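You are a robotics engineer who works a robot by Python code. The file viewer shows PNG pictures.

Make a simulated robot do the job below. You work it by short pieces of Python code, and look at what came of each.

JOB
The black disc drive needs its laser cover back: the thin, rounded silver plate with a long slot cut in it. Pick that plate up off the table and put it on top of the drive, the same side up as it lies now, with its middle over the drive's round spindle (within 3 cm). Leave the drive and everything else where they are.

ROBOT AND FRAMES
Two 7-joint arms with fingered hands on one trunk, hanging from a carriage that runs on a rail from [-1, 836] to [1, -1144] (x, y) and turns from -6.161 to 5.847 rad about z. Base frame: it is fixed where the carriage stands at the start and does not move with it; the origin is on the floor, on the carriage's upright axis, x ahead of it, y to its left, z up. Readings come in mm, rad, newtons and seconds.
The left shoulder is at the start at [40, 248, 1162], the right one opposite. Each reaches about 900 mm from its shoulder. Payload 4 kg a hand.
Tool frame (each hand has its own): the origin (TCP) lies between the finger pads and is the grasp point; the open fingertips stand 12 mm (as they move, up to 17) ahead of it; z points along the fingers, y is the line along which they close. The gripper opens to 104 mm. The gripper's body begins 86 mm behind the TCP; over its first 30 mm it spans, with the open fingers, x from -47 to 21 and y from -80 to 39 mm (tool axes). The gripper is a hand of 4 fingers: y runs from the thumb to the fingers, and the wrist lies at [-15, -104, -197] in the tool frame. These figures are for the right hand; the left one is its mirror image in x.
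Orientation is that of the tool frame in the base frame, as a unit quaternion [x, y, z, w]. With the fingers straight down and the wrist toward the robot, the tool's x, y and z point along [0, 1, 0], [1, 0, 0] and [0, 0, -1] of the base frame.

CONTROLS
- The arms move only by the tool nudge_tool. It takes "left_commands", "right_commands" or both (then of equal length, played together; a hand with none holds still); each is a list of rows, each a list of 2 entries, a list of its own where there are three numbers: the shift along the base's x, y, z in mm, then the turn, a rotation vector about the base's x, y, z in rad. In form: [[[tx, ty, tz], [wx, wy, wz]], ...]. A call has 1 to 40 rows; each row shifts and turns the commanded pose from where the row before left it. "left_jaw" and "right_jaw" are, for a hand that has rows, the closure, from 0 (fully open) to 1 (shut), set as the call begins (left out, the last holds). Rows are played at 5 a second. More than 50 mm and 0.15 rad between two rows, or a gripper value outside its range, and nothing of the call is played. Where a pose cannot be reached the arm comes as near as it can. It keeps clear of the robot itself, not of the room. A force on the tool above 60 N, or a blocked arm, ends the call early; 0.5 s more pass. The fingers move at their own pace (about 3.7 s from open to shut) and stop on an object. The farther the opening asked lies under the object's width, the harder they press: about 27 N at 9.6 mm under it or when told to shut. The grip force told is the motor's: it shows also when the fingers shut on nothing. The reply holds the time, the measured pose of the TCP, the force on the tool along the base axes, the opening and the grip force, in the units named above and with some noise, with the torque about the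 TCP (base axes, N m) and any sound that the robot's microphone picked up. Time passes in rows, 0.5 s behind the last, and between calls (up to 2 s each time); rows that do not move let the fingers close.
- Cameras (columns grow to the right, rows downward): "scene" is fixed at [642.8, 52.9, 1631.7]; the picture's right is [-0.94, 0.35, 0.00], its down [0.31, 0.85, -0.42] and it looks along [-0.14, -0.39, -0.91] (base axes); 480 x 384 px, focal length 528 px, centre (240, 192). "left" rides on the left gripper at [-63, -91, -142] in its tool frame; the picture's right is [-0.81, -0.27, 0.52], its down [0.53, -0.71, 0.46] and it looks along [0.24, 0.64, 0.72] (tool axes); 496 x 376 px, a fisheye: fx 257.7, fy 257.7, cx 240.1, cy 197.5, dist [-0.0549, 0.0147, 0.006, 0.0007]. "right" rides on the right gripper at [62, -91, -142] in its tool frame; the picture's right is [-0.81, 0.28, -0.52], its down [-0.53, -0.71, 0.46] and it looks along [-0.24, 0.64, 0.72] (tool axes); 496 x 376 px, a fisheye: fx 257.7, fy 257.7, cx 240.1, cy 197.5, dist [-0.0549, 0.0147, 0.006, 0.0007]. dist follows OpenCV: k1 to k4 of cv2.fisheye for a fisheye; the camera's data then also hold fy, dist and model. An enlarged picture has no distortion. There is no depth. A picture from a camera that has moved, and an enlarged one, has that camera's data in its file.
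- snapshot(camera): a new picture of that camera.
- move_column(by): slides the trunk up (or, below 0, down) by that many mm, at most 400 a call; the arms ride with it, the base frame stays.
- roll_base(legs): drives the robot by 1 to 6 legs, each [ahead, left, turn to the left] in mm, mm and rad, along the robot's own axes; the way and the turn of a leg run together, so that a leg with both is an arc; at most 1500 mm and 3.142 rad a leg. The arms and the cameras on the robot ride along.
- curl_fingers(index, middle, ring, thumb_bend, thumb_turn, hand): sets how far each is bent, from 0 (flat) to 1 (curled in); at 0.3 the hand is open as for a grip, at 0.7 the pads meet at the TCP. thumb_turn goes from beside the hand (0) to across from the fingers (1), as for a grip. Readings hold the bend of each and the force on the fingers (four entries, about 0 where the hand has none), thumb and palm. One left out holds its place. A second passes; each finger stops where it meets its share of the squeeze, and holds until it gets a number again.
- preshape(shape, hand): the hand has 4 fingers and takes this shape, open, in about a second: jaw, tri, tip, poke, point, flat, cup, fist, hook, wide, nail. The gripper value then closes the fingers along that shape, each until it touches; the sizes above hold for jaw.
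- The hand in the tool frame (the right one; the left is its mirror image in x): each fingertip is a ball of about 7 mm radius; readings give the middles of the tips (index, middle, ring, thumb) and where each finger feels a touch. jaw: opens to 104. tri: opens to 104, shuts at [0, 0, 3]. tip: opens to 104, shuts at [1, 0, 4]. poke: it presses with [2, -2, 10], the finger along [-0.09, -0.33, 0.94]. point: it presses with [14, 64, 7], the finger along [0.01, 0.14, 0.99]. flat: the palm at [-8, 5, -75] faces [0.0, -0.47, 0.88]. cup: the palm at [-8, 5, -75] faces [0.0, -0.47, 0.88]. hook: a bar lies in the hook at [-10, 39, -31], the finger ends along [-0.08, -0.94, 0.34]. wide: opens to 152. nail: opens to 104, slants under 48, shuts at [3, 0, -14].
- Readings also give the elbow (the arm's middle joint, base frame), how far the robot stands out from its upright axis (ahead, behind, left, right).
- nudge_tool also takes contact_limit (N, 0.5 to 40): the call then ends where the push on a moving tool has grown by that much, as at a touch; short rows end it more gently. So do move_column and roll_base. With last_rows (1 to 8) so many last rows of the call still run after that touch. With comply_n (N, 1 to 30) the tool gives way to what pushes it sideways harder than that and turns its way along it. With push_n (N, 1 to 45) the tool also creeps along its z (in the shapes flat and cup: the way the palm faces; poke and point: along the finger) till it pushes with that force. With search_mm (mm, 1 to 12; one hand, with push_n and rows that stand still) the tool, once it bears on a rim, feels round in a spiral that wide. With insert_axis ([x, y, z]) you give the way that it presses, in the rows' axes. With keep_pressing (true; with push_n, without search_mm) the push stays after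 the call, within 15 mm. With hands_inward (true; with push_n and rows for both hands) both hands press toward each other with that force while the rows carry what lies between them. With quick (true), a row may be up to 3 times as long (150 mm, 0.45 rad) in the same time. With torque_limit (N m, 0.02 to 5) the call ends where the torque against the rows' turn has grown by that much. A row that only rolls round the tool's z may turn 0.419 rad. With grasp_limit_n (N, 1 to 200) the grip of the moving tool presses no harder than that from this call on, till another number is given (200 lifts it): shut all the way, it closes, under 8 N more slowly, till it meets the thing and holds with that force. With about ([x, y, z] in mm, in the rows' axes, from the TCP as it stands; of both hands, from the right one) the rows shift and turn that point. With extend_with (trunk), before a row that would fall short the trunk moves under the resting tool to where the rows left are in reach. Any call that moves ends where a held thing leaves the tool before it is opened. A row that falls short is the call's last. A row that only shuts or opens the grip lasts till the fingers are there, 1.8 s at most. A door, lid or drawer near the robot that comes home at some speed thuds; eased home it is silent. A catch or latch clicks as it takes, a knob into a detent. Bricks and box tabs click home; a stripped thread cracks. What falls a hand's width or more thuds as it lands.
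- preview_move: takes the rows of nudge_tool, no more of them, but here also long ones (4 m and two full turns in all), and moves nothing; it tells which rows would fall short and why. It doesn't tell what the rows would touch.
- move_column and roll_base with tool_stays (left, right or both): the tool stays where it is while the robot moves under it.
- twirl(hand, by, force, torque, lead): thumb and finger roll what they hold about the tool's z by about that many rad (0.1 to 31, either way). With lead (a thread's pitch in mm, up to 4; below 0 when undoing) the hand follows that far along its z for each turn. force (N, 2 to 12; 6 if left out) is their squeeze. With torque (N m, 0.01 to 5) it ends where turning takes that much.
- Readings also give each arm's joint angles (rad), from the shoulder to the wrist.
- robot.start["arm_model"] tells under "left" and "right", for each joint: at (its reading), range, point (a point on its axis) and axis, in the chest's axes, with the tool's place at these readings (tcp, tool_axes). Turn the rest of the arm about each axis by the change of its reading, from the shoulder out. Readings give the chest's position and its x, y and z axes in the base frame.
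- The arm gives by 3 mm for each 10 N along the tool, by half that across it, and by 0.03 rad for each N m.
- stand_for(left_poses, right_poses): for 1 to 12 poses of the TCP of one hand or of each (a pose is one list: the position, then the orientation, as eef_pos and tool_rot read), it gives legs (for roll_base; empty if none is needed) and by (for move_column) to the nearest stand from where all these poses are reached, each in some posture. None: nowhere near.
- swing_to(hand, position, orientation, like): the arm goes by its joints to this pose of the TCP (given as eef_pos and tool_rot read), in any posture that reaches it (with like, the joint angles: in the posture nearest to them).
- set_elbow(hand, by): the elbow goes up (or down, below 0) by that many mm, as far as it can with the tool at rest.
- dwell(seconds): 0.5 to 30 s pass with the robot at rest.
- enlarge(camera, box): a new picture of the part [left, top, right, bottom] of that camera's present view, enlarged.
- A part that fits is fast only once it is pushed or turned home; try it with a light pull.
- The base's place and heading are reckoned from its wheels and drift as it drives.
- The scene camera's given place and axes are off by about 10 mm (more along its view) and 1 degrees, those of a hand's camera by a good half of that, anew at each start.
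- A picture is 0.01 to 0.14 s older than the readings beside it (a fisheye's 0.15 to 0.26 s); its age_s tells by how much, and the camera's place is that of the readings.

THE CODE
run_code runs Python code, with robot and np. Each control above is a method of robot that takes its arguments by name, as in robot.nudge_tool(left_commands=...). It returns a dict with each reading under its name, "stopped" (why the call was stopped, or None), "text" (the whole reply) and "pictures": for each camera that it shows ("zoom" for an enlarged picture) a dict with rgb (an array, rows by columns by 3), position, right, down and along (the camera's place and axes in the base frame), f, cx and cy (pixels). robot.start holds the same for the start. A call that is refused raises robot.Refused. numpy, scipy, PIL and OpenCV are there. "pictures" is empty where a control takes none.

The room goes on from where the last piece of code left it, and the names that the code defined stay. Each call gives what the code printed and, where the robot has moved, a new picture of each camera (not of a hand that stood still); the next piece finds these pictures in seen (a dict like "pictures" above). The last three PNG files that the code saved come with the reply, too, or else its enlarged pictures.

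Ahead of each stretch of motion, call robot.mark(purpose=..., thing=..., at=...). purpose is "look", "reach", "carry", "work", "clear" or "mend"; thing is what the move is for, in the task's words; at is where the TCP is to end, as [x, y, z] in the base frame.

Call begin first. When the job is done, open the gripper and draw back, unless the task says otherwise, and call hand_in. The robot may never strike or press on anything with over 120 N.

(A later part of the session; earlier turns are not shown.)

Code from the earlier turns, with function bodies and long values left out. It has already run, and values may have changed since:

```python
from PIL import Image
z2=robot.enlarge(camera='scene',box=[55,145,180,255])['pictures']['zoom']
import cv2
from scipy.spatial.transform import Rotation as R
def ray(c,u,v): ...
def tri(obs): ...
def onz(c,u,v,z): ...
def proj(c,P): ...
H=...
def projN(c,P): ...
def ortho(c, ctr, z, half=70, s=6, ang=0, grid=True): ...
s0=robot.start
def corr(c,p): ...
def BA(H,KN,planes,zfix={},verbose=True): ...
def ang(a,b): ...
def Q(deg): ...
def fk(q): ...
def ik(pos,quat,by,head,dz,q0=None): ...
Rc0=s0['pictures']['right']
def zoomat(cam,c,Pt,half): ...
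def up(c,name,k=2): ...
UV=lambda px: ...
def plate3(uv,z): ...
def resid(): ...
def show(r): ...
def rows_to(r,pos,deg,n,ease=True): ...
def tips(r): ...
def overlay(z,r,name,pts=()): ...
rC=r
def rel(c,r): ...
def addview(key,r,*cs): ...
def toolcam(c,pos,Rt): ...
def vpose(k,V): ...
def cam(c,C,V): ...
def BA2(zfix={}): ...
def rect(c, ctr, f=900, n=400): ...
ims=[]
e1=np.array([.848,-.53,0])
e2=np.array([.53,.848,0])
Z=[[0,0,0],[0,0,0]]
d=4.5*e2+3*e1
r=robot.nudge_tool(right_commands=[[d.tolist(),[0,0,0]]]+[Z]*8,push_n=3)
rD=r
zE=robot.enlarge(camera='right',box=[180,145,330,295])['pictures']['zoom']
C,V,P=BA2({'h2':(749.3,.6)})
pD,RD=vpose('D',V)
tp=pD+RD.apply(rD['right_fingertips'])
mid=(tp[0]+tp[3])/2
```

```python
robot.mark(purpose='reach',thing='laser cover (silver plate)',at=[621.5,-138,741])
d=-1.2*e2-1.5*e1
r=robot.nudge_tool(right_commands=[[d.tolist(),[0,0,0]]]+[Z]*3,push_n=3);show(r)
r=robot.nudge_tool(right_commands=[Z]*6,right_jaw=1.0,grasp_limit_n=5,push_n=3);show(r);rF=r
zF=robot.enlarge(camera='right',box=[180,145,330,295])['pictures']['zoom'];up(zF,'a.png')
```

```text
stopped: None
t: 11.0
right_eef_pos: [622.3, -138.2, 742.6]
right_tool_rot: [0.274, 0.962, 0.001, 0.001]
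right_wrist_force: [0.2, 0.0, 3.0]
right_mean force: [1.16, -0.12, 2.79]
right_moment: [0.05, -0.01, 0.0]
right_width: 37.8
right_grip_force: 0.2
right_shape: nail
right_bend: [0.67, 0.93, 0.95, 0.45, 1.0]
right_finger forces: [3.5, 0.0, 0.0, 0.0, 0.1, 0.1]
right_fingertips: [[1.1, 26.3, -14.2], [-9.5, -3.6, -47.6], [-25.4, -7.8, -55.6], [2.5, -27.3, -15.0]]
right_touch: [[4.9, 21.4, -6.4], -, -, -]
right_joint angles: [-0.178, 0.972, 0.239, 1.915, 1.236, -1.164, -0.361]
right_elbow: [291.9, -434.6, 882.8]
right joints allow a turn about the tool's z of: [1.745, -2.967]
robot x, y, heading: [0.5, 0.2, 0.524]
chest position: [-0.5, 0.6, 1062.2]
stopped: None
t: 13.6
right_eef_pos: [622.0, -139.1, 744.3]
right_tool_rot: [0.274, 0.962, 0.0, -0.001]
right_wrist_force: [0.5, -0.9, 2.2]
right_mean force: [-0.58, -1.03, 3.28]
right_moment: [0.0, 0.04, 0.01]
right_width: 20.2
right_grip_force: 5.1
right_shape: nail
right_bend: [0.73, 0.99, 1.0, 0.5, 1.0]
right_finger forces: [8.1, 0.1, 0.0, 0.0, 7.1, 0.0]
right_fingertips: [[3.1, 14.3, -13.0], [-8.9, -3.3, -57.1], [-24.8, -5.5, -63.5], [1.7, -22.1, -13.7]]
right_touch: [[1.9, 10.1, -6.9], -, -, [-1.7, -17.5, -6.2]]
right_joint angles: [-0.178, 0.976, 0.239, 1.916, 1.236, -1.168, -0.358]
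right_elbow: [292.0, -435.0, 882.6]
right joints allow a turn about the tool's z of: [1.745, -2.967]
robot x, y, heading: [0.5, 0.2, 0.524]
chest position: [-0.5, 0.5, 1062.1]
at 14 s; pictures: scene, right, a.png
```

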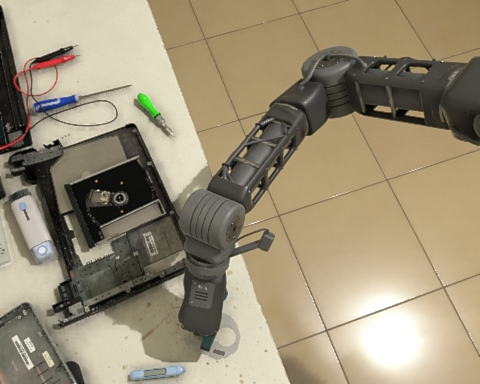

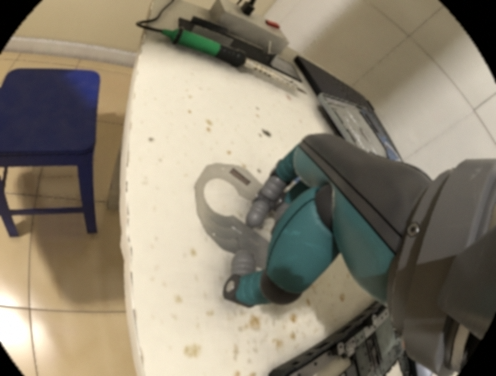

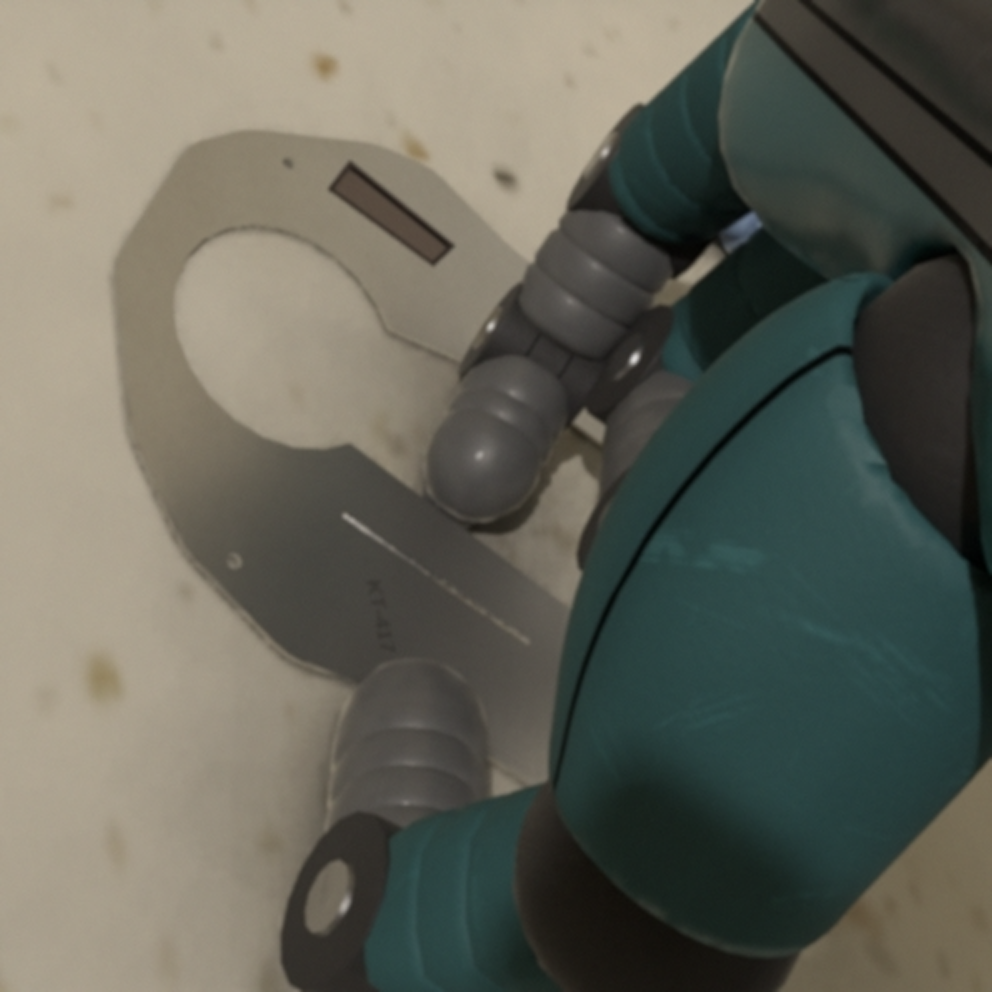

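```python
robot.mark(purpose='carry',thing='laser cover (silver plate)',at=[622,-139,775])
r=robot.nudge_tool(right_commands=[[[0,0,8],[0,0,0]]]*4);show(r);rG=r
zG=robot.enlarge(camera='right',box=[180,145,330,295])['pictures']['zoom'];up(zG,'a.png')
```

```text
stopped: None
t: 14.8
right_eef_pos: [621.4, -138.3, 773.9]
right_tool_rot: [0.274, 0.962, 0.0, -0.001]
right_wrist_force: [-0.2, 0.2, -1.2]
right_moment: [0.01, 0.02, -0.01]
right_width: 20.0
right_grip_force: 4.9
right_shape: nail
right_bend: [0.73, 0.99, 1.0, 0.5, 1.0]
right_finger forces: [5.8, 0.0, 0.0, 0.0, 6.0, 0.0]
right_fingertips: [[3.1, 14.3, -13.0], [-8.9, -3.3, -57.1], [-25.8, -6.4, -63.6], [1.7, -22.1, -13.7]]
right_touch: [[2.1, 9.7, -6.9], -, -, [-2.1, -16.9, -8.0]]
right_joint angles: [-0.164, 1.007, 0.279, 1.95, 1.269, -1.22, -0.321]
right_elbow: [298.2, -432.3, 895.3]
right joints allow a turn about the tool's z of: [1.745, -2.967]
robot x, y, heading: [0.5, 0.2, 0.524]
chest position: [-0.8, 0.6, 1062.1]
at 15 s; pictures: scene, right, a.png
```

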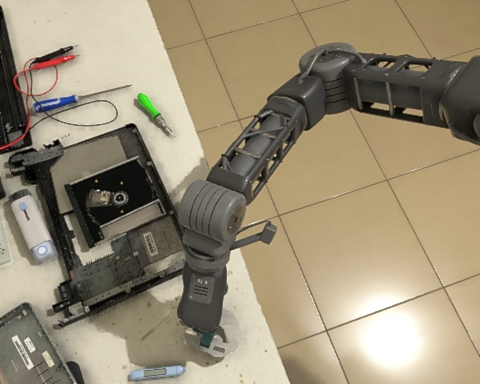

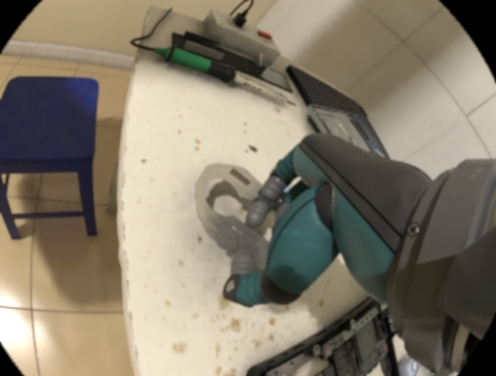

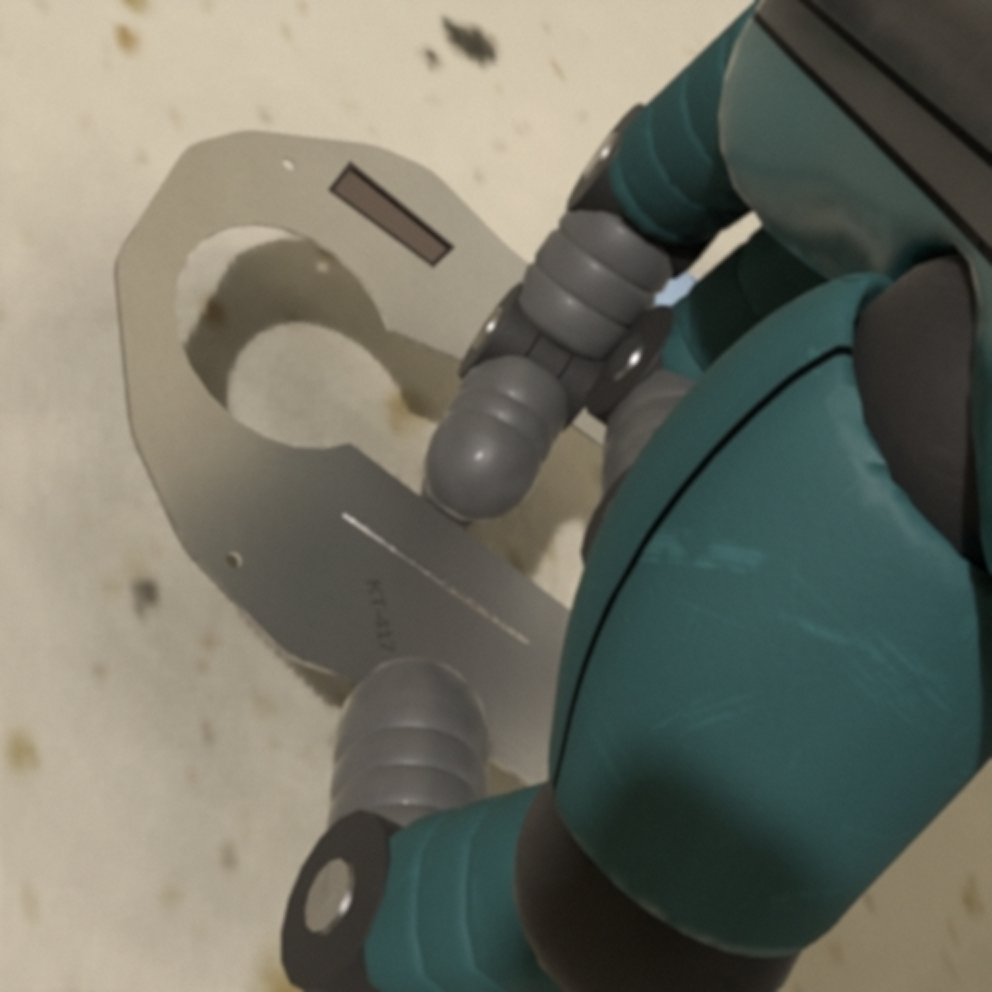

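```python
ct=corr(toolcam(zG,np.zeros(3),R.identity()),C['right'])
obs={'h2':(234,560),'h3':(288,164),'la':(433,267),'lb':(455,246),'lc':(350,162),'ld':(328,189)}
puv={'h2':UV((324,606)),'h3':UV((230,216)),'la':UV((397,223)),'lb':UV((410,183)),'lc':UV((281,169)),'ld':UV((273,216)),'h1':UV((656,594))}
A_=np.array([complex(*puv[k]) for k in obs]);B_=np.array([complex(*(onz(ct,obs[k][0]/2,obs[k][1]/2,-6.0)[:2]*[-1,1])) for k in obs])
k_=((B_-B_.mean())*np.conj(A_-A_.mean())).sum()/(abs(A_-A_.mean())**2).sum();print(abs(k_),np.degrees(np.angle(k_)))
def intool(uv):
    w=(complex(*uv)-A_.mean())*k_+B_.mean();return np.array([-w.real,w.imag,-6.0])
print('middle',intool((5,5)),'hole',intool((-18,5)))
dd=P['p3']-P['p2'];dt=R.from_quat(Q(0)).apply(intool(puv['h3'])-intool(puv['h2']))
yaw=np.degrees(np.arctan2(dd[1],dd[0])-np.arctan2(dt[1],dt[0]));print('yaw',yaw)
T=P['spindle']-R.from_quat(Q(yaw)).apply(intool((-11,5)));T[2]=780;print(T)
p0=np.array(rG['right_eef_pos']);ctl=np.array([p0,p0+[0,0,60],T+[0,0,50],T])
n=14;s=np.linspace(0,1,n+1)
pts=np.array([(1-t)**3*ctl[0]+3*t*(1-t)**2*ctl[1]+3*t*t*(1-t)*ctl[2]+t**3*ctl[3] for t in s]);print(pts.round())
w=(R.from_quat(Q(yaw))*R.from_quat(rG['right_tool_rot']).inv()).as_rotvec()*[0,0,1]
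rows=[[d.tolist(),(w/n).tolist()] for d in np.diff(pts,axis=0)]
pv=robot.preview_move(right_commands=rows+[[[0,0,-25],[0,0,0]]]);print(pv['text'])
if 'would fall short' not in pv['text'] and abs(yaw-63)<8:
    robot.mark(purpose='carry',thing='laser cover (silver plate)',at=[float(T[0]),float(T[1]),758])
    r=robot.nudge_tool(right_commands=rows);show(r);rH=r
    zH=robot.enlarge(camera='right',box=[180,145,330,295])['pictures']['zoom'];up(zH,'a.png')
    zS=robot.enlarge(camera='scene',box=[62,158,162,238])['pictures']['zoom'];zS['name']='scene';up(zS,'b.png')
```

```text
0.9954234735179215 0.6920941258178375
middle [ 7.1008908  19.88755514 -6.        ] hole [29.99396043 19.61100894 -6.        ]
yaw 62.68462362394308
[ 721.24431904 -429.82382462  780.        ]
[[ 621. -138.  774.]
 [ 623. -143.  786.]
 [ 627. -154.  796.]
 [ 633. -173.  804.]
 [ 641. -196.  810.]
 [ 651. -223.  815.]
 [ 661. -253.  817.]
 [ 671. -284.  818.]
 [ 682. -315.  817.]
 [ 692. -345.  815.]
 [ 701. -372.  811.]
 [ 709. -395.  806.]
 [ 716. -414.  799.]
 [ 720. -426.  790.]
 [ 721. -430.  780.]]
every row is in reach
right fingertips at the last pose, as now bent (base frame): [[725.0, -416.0, 769.0], [728.0, -437.0, 813.0], [742.0, -447.0, 820.0], [709.0, -448.0, 770.0]]
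stopped: None
t: 18.0
right_eef_pos: [721.9, -429.4, 781.9]
right_tool_rot: [0.24, 0.971, -0.001, -0.001]
right_wrist_force: [-0.3, -0.6, 0.4]
right_moment: [0.01, 0.02, -0.01]
right_width: 20.0
right_grip_force: 5.1
right_shape: nail
right_bend: [0.73, 0.99, 1.0, 0.5, 1.0]
right_finger forces: [5.7, 0.1, 0.1, 0.1, 5.8, 0.1]
right_fingertips: [[3.1, 14.3, -13.0], [-8.9, -3.3, -57.1], [-25.8, -6.4, -63.6], [1.7, -22.1, -13.7]]
right_touch: [[0.7, 9.4, -6.8], -, -, [-1.9, -17.0, -7.4]]
right_joint angles: [0.105, 1.197, 0.328, 0.946, 1.625, -1.482, -1.26]
right_elbow: [347.5, -440.3, 955.3]
right joints allow a turn about the tool's z of: [3.665, -0.349]
robot x, y, heading: [0.5, 0.2, 0.524]
chest position: [-0.9, 0.7, 1062.2]
at 18 s; pictures: scene, right, a.png, b.png
```

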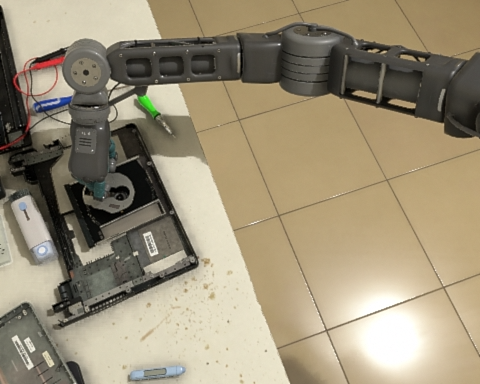

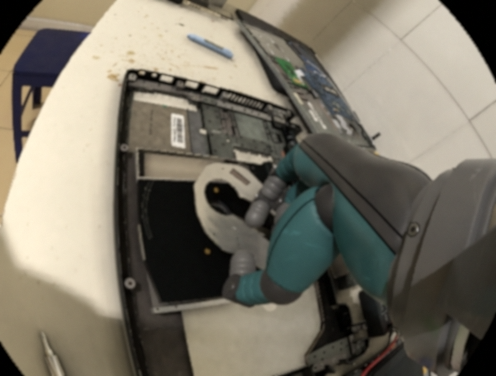

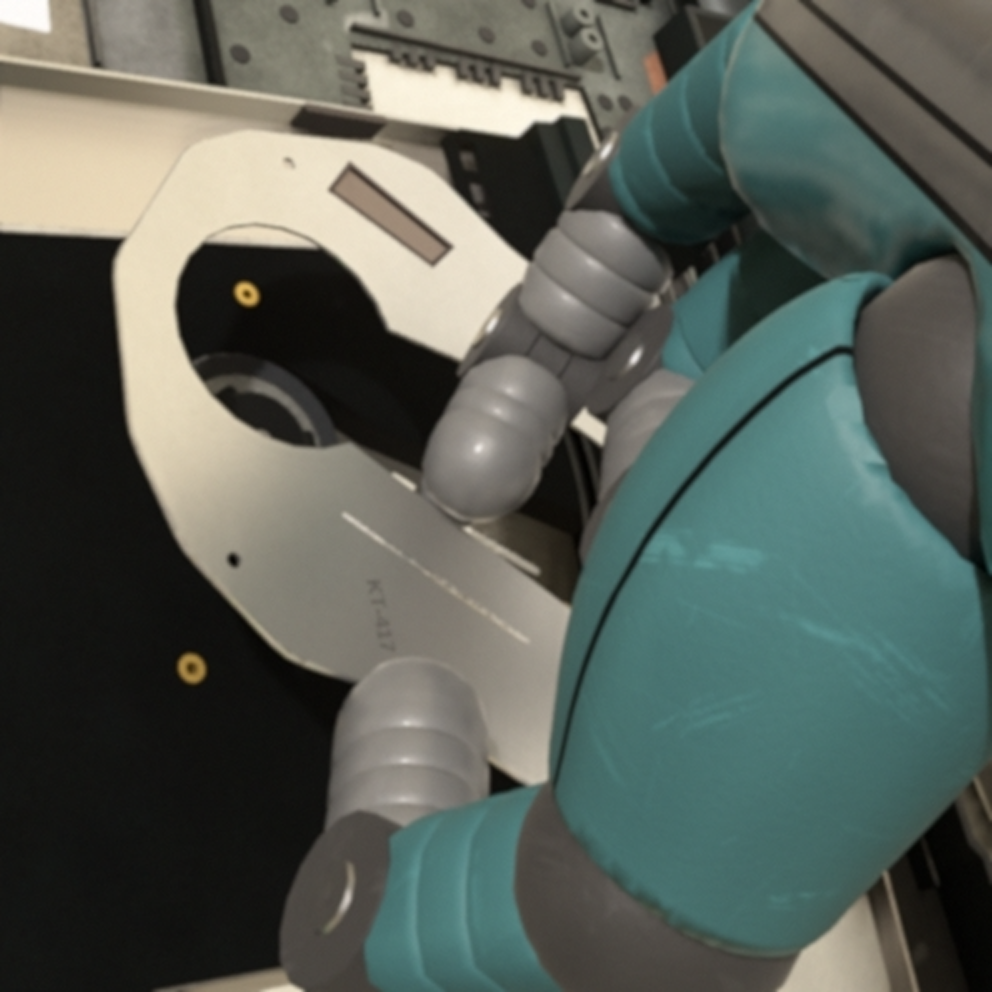

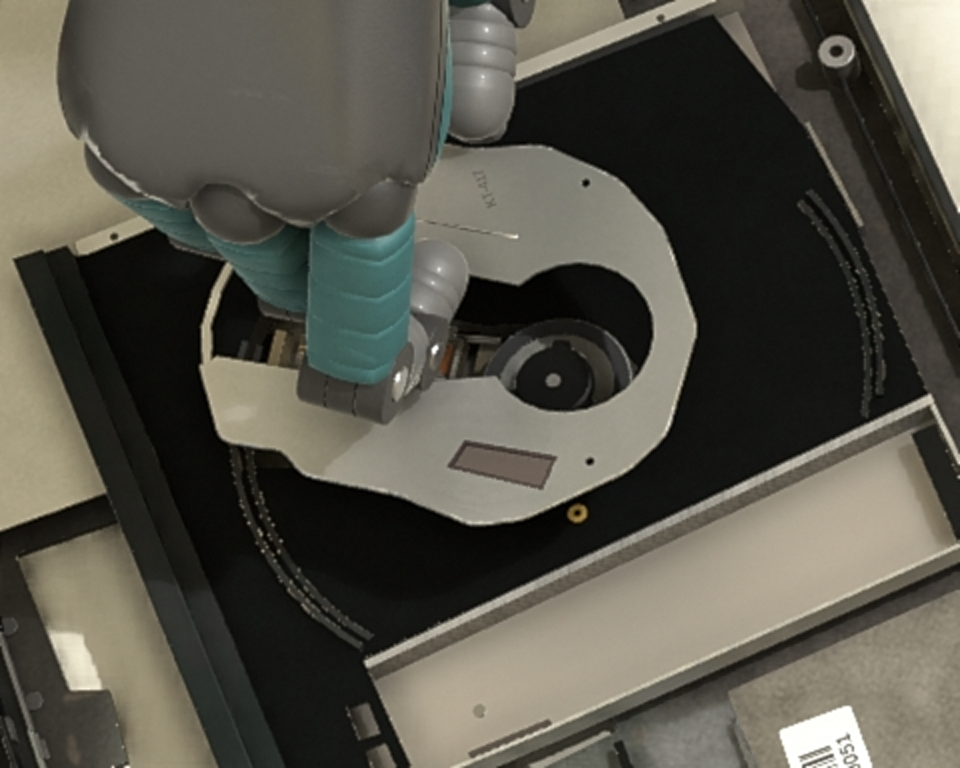

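```python
addview('H',rH,zH)
H['p3']+=[(zH,247/2,293/2),(zS,577/2,513/2)];H['p2']+=[(zH,192/2,668/2)];H['spindle']+=[(zS,553/2,380/2)]
H['h2H']=[(zH,234/2,560/2),(zS,586/2,183/2)];H['h3H']=[(zH,288/2,163/2),(zS,590/2,461/2)]
H['lbH']=[(zH,455/2,246/2),(zS,447/2,468/2)]
C,V,P=BA2({'h2':(749.3,.6)})
pH,RH=vpose('H',V)
for k in ('h2','h3','lb'): print(k,(pH+RH.apply(intool(puv[k]))).round(1),P[k+'H'].round(1))
off=np.mean([P[k+'H']-(pH+RH.apply(intool(puv[k]))) for k in ('h2','h3','lb')],axis=0)
dlt=P['spindle']-(pH+RH.apply(intool((-11,5)))+off);print('to go',dlt,'off',off)
```

```text
cost 46.46250761351532 243 3.253134989126033
scene [-0.2 -0.7 -3. ] [ 1.09 -0.11 -0.86]
left [-6.9 -2.  -7.7] [ 0.47 -0.06  0.24]
right [-2.9  0.7 -9.8] [-0.03  0.36 -0.44]
0 [-0.9 -2.5 -0.6] [ 484.  -441.3 1007.1]
A [-0.3  0.5 -0.9] [ 638.5 -139.5 1007. ]
B [ 1.  -0.3  0.4] [ 622.1 -137.5  800.1]
C [-0.   0.3  2.3] [ 619.  -139.5  755.4]
D [ 0.2 -0.2 -0.2] [ 623.4 -137.9  742.6]
H [-0.5  0.1 -0.1] [ 721.1 -429.5  781.9]
h1 [ 637.4 -156.2  747.9] [0.6 0.5 0.6]
h2 [ 596.3 -132.5  748.3] [0.6 0.5 0.5]
h3 [614.5 -78.2 747.9] [0.7 0.6 0.6]
spot [648.5 -76.2 747.4] [0.7 0.6 0.6]
spindle [ 710.7 -401.8  766.2] [0.8 0.6 1. ]
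p1 [ 743.6 -451.7  761.1] [0.9 0.7 1. ]
p2 [ 700.5 -431.9  761.3] [0.8 0.6 1. ]
p3 [ 713.4 -376.1  761.1] [0.7 0.5 0.9]
la [634.1 -91.6 748.2] [0.7 0.6 0.6]
lb [638.6 -88.  748.2] [0.7 0.6 0.6]
lc [624.4 -76.4 748. ] [0.7 0.6 0.6]
ld [619.8 -81.5 748. ] [0.7 0.6 0.6]
s2 [620.5 -62.5 747.5] [0.7 0.6 0.6]
h2H [ 693.2 -428.2  788. ] [0.7 0.6 1. ]
h3H [ 706.4 -372.4  787.6] [0.7 0.6 0.8]
lbH [ 731.6 -379.7  787.5] [0.7 0.6 0.9]
h2 [ 693.2 -428.1  787.9] [ 693.2 -428.2  788. ]
h3 [ 706.5 -372.6  787.8] [ 706.4 -372.4  787.6]
lb [ 731.4 -380.1  787.7] [ 731.6 -379.7  787.5]
to go [  0.74410189  -0.60555872 -21.48071568] off [ 0.01511182  0.16443444 -0.09761682]
at 18 s; pictures: none, as the robot has not moved
```

```python
robot.mark(purpose='carry',thing='laser cover (silver plate)',at=[722,-430,757])
rows=[[[.75/4,-.6/4,-5],[0,0,0]]]*4+[[[0,0,-2],[0,0,0]]]+[[[0,0,-1],[0,0,0]]]*6
r=robot.nudge_tool(right_commands=rows,contact_limit=2);show(r);rI=r
zI=robot.enlarge(camera='right',box=[180,145,330,295])['pictures']['zoom'];up(zI,'a.png')
zS2=robot.enlarge(camera='scene',box=[62,158,162,238])['pictures']['zoom'];zS2['name']='scene';up(zS2,'b.png')
```

```text
stopped: stopped in row 7 (right hand): the force on the tool changed by as much as was asked; the commanded pose now lies on the row's line, as far along as the tool got
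t: 19.9
right_eef_pos: [722.7, -431.6, 759.0]
right_tool_rot: [0.24, 0.971, -0.002, -0.001]
right_wrist_force: [-0.9, -0.1, -1.0]
right_moment: [0.0, -0.01, -0.01]
right_width: 20.0
right_grip_force: 5.1
right_shape: nail
right_bend: [0.73, 0.99, 1.0, 0.5, 1.0]
right_finger forces: [5.9, 0.0, 0.0, 0.1, 6.0, 0.0]
right_fingertips: [[3.1, 14.3, -13.0], [-8.9, -3.3, -57.1], [-25.8, -6.4, -63.6], [1.7, -22.1, -13.7]]
right_touch: [[0.1, 9.7, -8.0], -, -, [-1.7, -17.5, -7.3]]
right_joint angles: [0.129, 1.169, 0.297, 0.911, 1.609, -1.457, -1.297]
right_elbow: [346.4, -435.1, 950.1]
right joints allow a turn about the tool's z of: [3.665, -0.349]
robot x, y, heading: [0.5, 0.2, 0.524]
chest position: [-0.8, 0.5, 1062.1]
stopped in row 7 (right hand): the force on the tool changed by as much as was asked; the commanded pose now lies on the row's line, as far along as the tool got
at 20 s; pictures: scene, right, a.png, b.png
```

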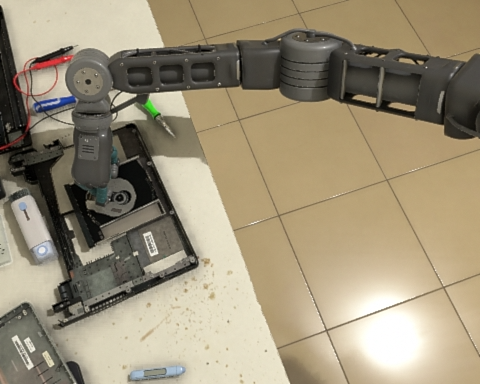

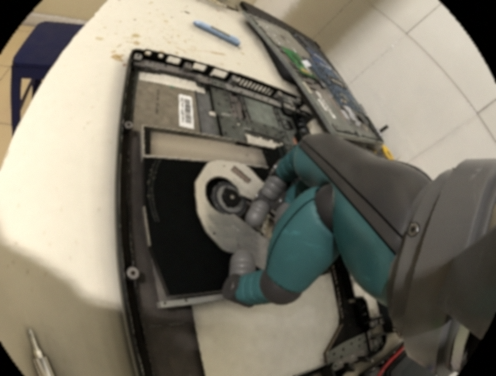

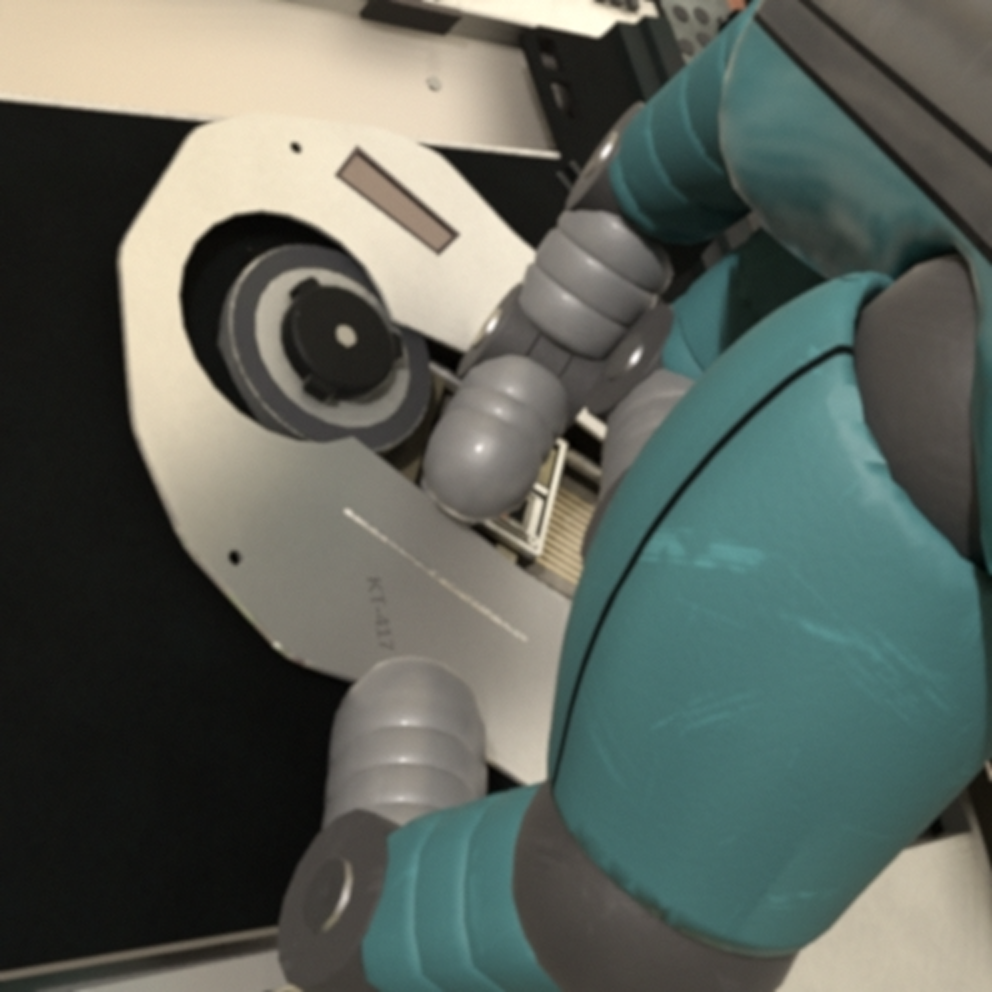

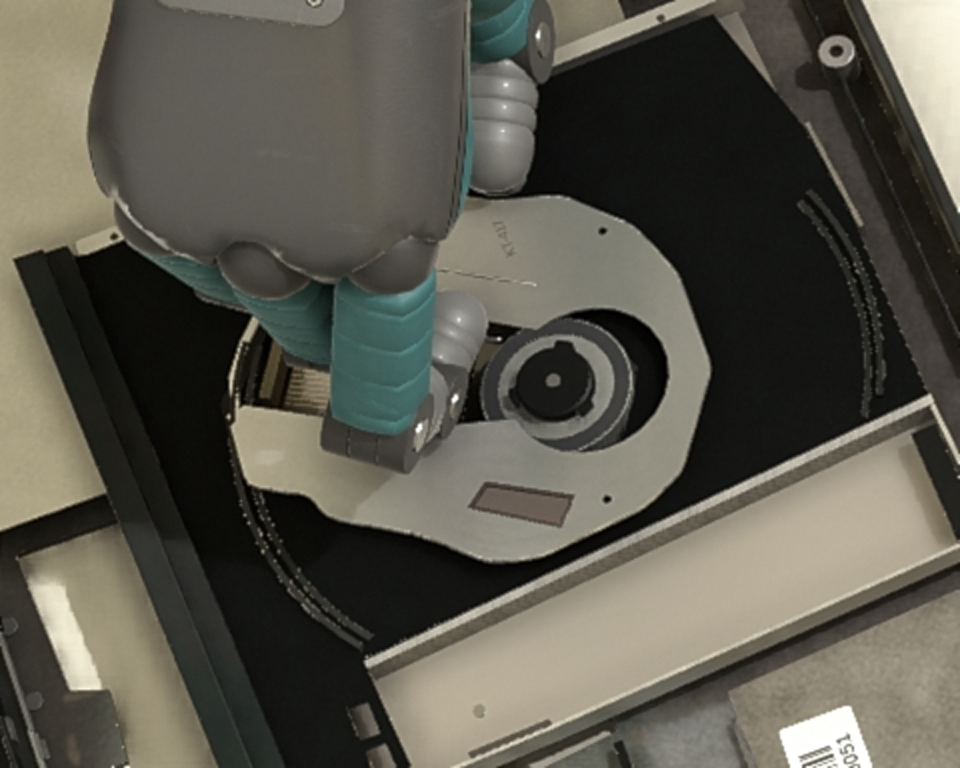

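```python
robot.mark(purpose='clear',thing='laser cover (silver plate)',at=[722,-431,785])
r=robot.nudge_tool(right_commands=[Z]*2,right_jaw=1-33/104);show(r)
zJ=robot.enlarge(camera='right',box=[180,145,330,295])['pictures']['zoom'];up(zJ,'a.png')
zS3=robot.enlarge(camera='scene',box=[62,158,162,238])['pictures']['zoom'];zS3['name']='scene';up(zS3,'b.png');rJ=r
```

```text
stopped: None
t: 21.4
right_eef_pos: [722.6, -431.4, 758.8]
right_tool_rot: [0.24, 0.971, -0.002, -0.001]
right_wrist_force: [0.3, 0.0, -0.7]
right_mean force: [0.11, 0.1, 0.36]
right_moment: [-0.01, -0.01, -0.02]
right_width: 34.1
right_grip_force: 0.0
right_shape: nail
right_bend: [0.69, 0.93, 0.95, 0.49, 1.0]
right_finger forces: [0.1, 0.0, 0.1, 0.1, 0.1, 0.0]
right_fingertips: [[1.8, 23.7, -14.1], [-8.6, -3.4, -46.8], [-24.7, -6.3, -56.8], [2.0, -24.4, -14.4]]
right_joint angles: [0.129, 1.169, 0.297, 0.911, 1.609, -1.457, -1.297]
right_elbow: [346.4, -435.1, 950.1]
right joints allow a turn about the tool's z of: [3.665, -0.349]
robot x, y, heading: [0.5, 0.2, 0.524]
chest position: [-0.9, 0.6, 1062.2]
at 21 s; pictures: scene, right, a.png, b.png
```

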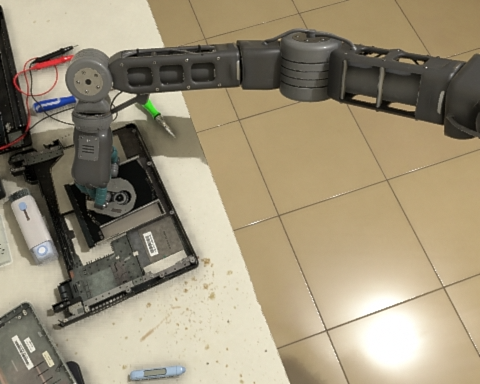

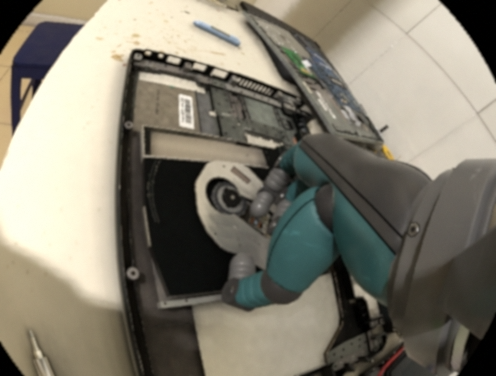

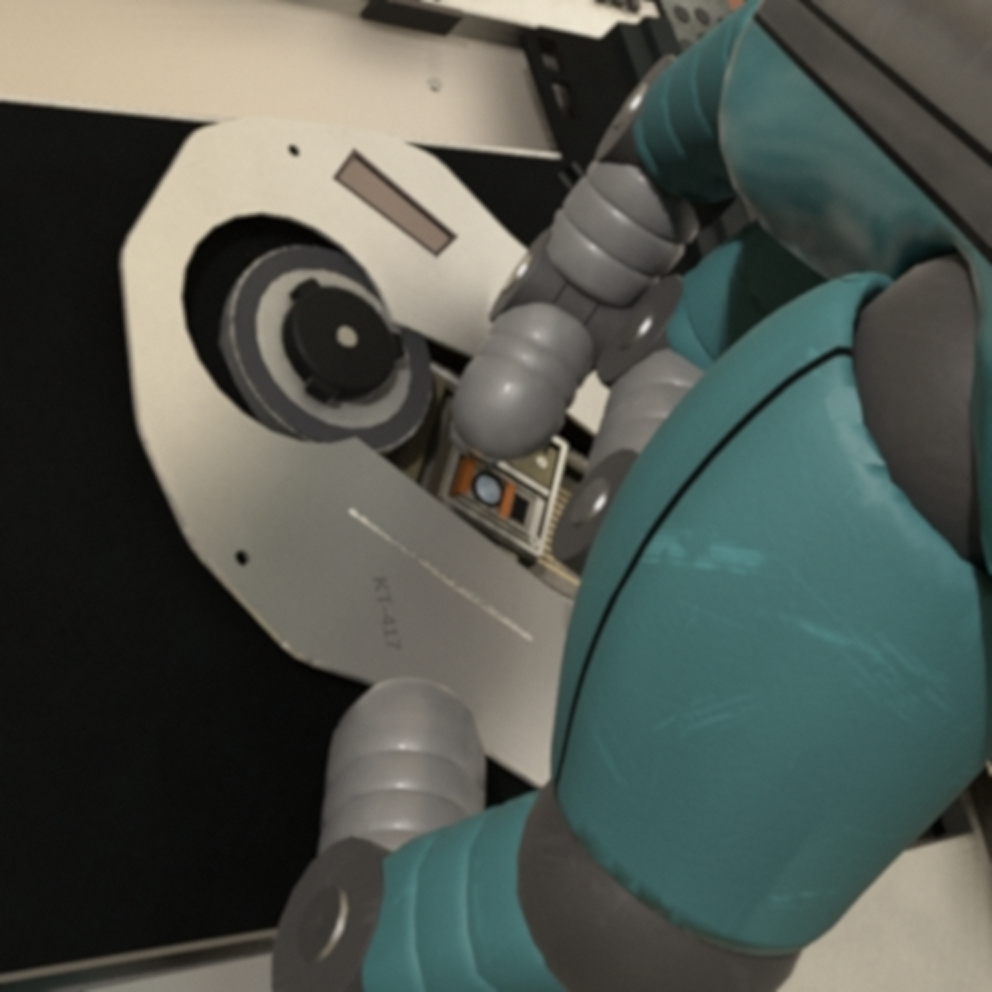

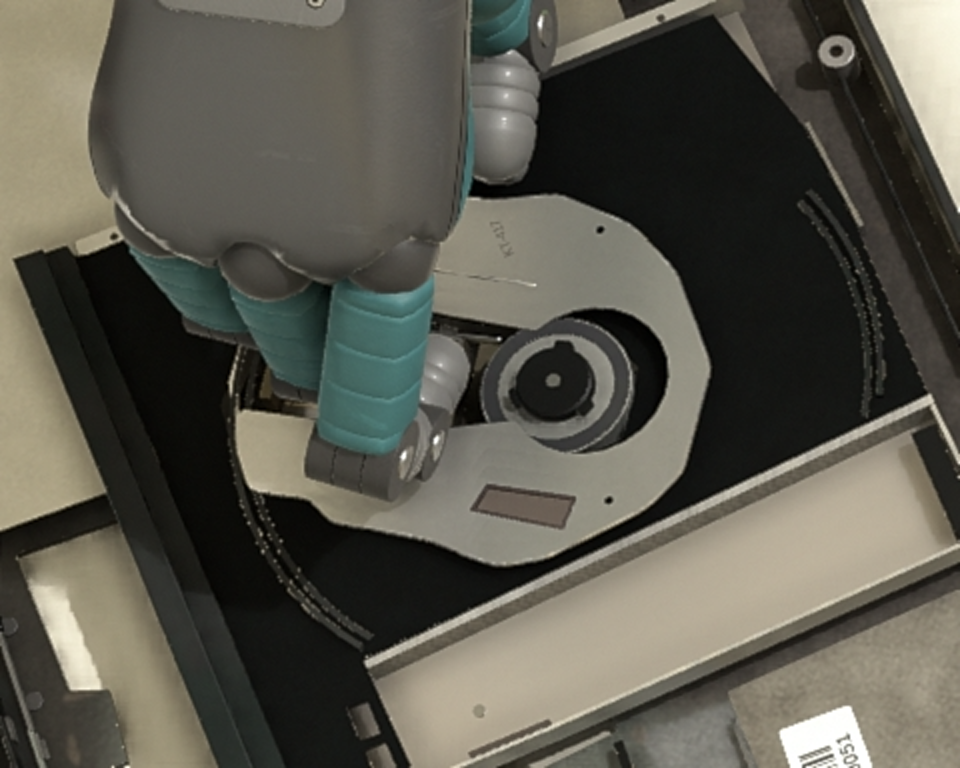

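```python
robot.mark(purpose='clear',thing='laser cover (silver plate)',at=[650,-450,900])
r=robot.nudge_tool(right_commands=[[[0,0,8],[0,0,0]],[[0,0,16],[0,0,0]]]);print(r['stopped'],r['right_finger forces'])
r=robot.nudge_tool(right_commands=[[[-5,-2,25],[0,0,0]],[[-12,-4,30],[0,0,0]],[[-18,-5,28],[0,0,0]],[[-20,-5,20],[0,0,0]],[[-13,-3,10],[0,0,0]],[[-5,-1,4],[0,0,0]]],right_jaw=0.0);show(r);rK=r
zS4=robot.enlarge(camera='scene',box=[62,158,162,238])['pictures']['zoom'];zS4['name']='scene';up(zS4,'a.png')
cK=robot.snapshot(camera='right')['pictures']['right']
zK=zoomat('right',cK,P['spindle'],55);up(zK,'b.png')
sc=robot.snapshot(camera='scene')['pictures']['scene']
Image.fromarray(np.hstack([s0['pictures']['scene']['rgb'],sc['rgb']])).resize((1440,576)).save('c.png')
```

```text
None [0.0, 0.0, 0.1, 0.0, 0.1, 0.0]
stopped: None
t: 23.7
right_eef_pos: [648.1, -449.9, 899.9]
right_tool_rot: [0.24, 0.971, -0.002, 0.001]
right_wrist_force: [0.2, 0.6, 0.2]
right_moment: [0.0, 0.01, 0.0]
right_width: 97.8
right_grip_force: 0.0
right_shape: nail
right_bend: [0.3, 0.93, 0.95, 0.34, 0.97]
right_finger forces: [0.0, 0.0, 0.0, 0.0, 0.0, 0.0]
right_fingertips: [[-0.6, 58.1, 2.0], [-8.6, -3.4, -46.8], [-24.7, -6.3, -56.8], [-0.6, -59.8, 1.5]]
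right_joint angles: [-0.204, 1.14, 0.96, 1.293, 1.508, -1.805, -1.052]
right_elbow: [307.9, -463.3, 947.7]
right joints allow a turn about the tool's z of: [2.618, -0.698]
robot x, y, heading: [0.5, 0.2, 0.524]
chest position: [-0.9, 0.6, 1062.2]
at 25 s; pictures: scene, right, a.png, b.png, c.png
```

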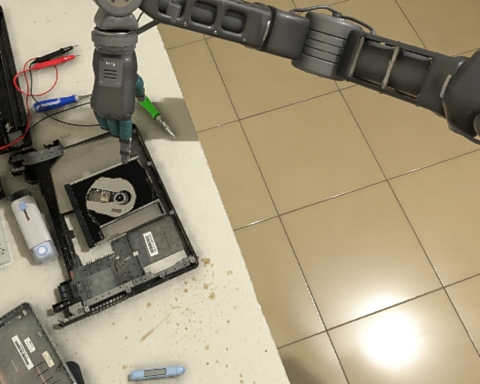

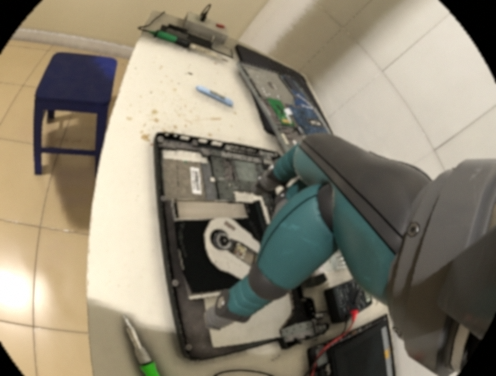

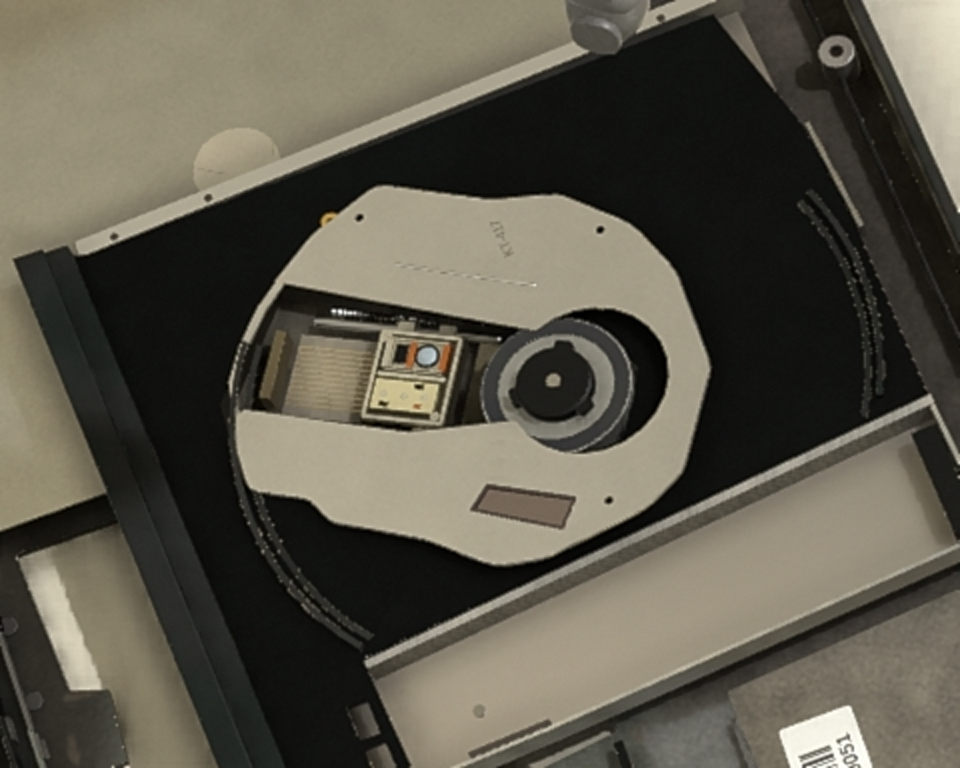

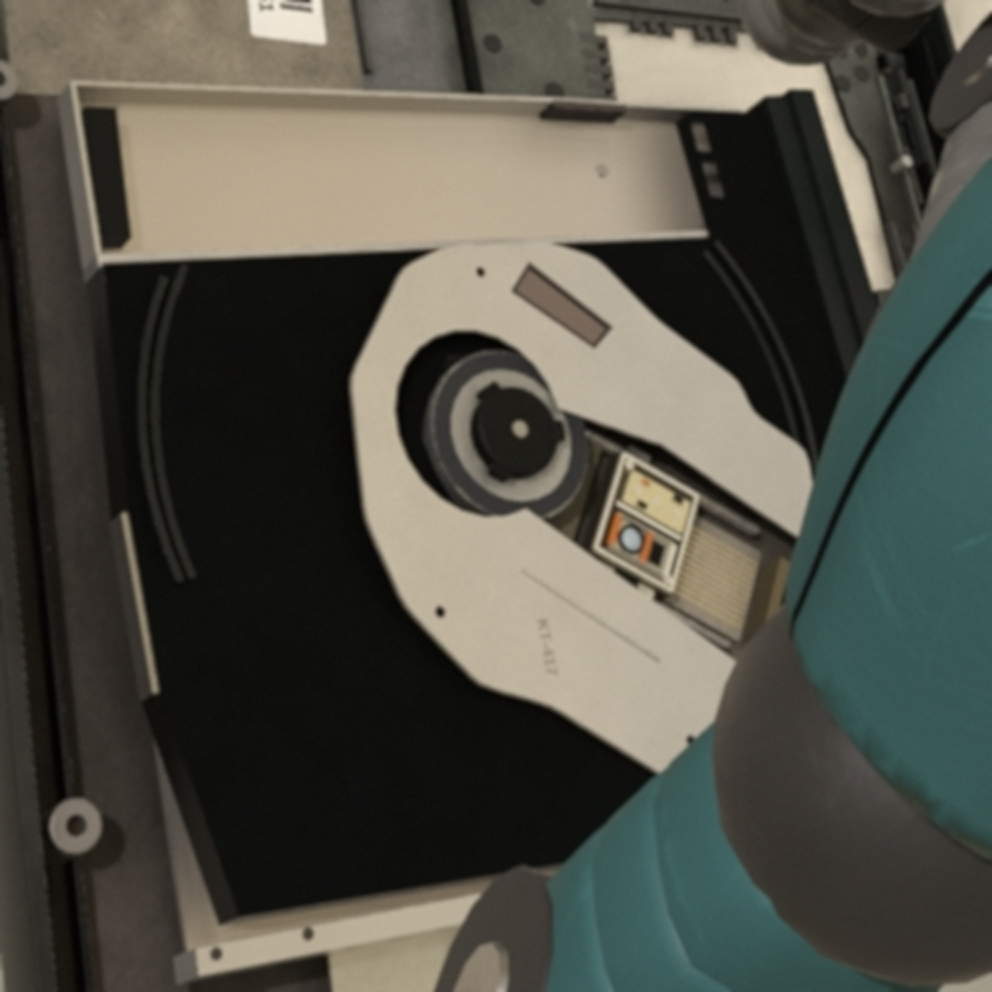

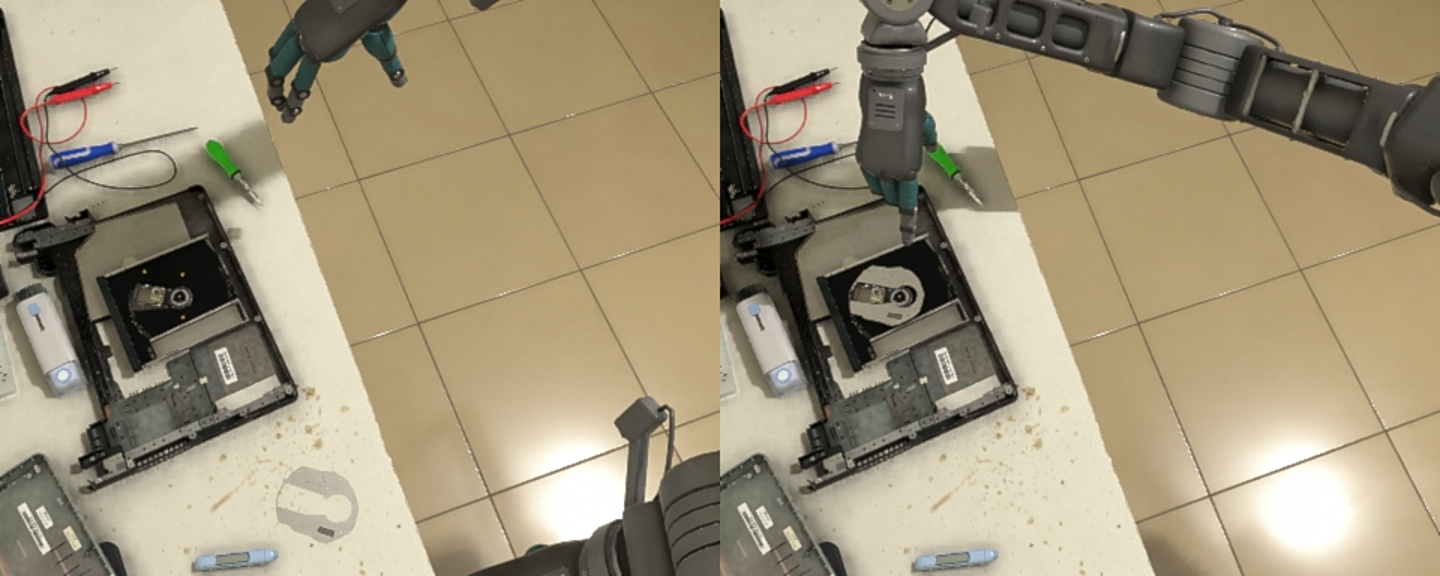

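```python
addview('K',rK,zK);V['K']=np.zeros(6);a_=cam(zS4,C,V);b_=cam(zK,C,V)
F={k:tri([(a_,p[0]/2,p[1]/2),(b_,q[0]/2,q[1]/2)])[0] for k,(p,q) in dict(h1=((359,217),(691,740)),h2=((600,230),(440,611)),h3=((609,500),(481,272)),sp=((553,380),(520,428))).items()}
print(F)
M=np.linalg.solve(np.array([[*puv[k],1] for k in ('h1','h2','h3')]),np.array([F[k] for k in ('h1','h2','h3')]))
m_=np.array([5,5.3,1])@M;nn=np.cross(M[0],M[1]);nn/=np.linalg.norm(nn)
print('middle to spindle mm',np.linalg.norm((m_-F['sp'])[:2]),'tilt deg',np.degrees(np.arccos(nn[2])))
print('drive moved mm',np.linalg.norm(onz(z2,247,184,766)-onz(zS4,553/2,380/2,766)))
```

```text
{'h1': array([ 737.4, -448.1,  765.5]), 'h2': array([ 694.2, -429. ,  767.5]), 'h3': array([ 706.5, -373.2,  768. ]), 'sp': array([ 710.2, -400.1,  769.2])}
middle to spindle mm 16.930612323185414 tilt deg 2.424686068703513
drive moved mm 0.27006078012582185
at 25 s; pictures: none, as the robot has not moved
```

Request:
hand_in()

```text
Handed in.
```

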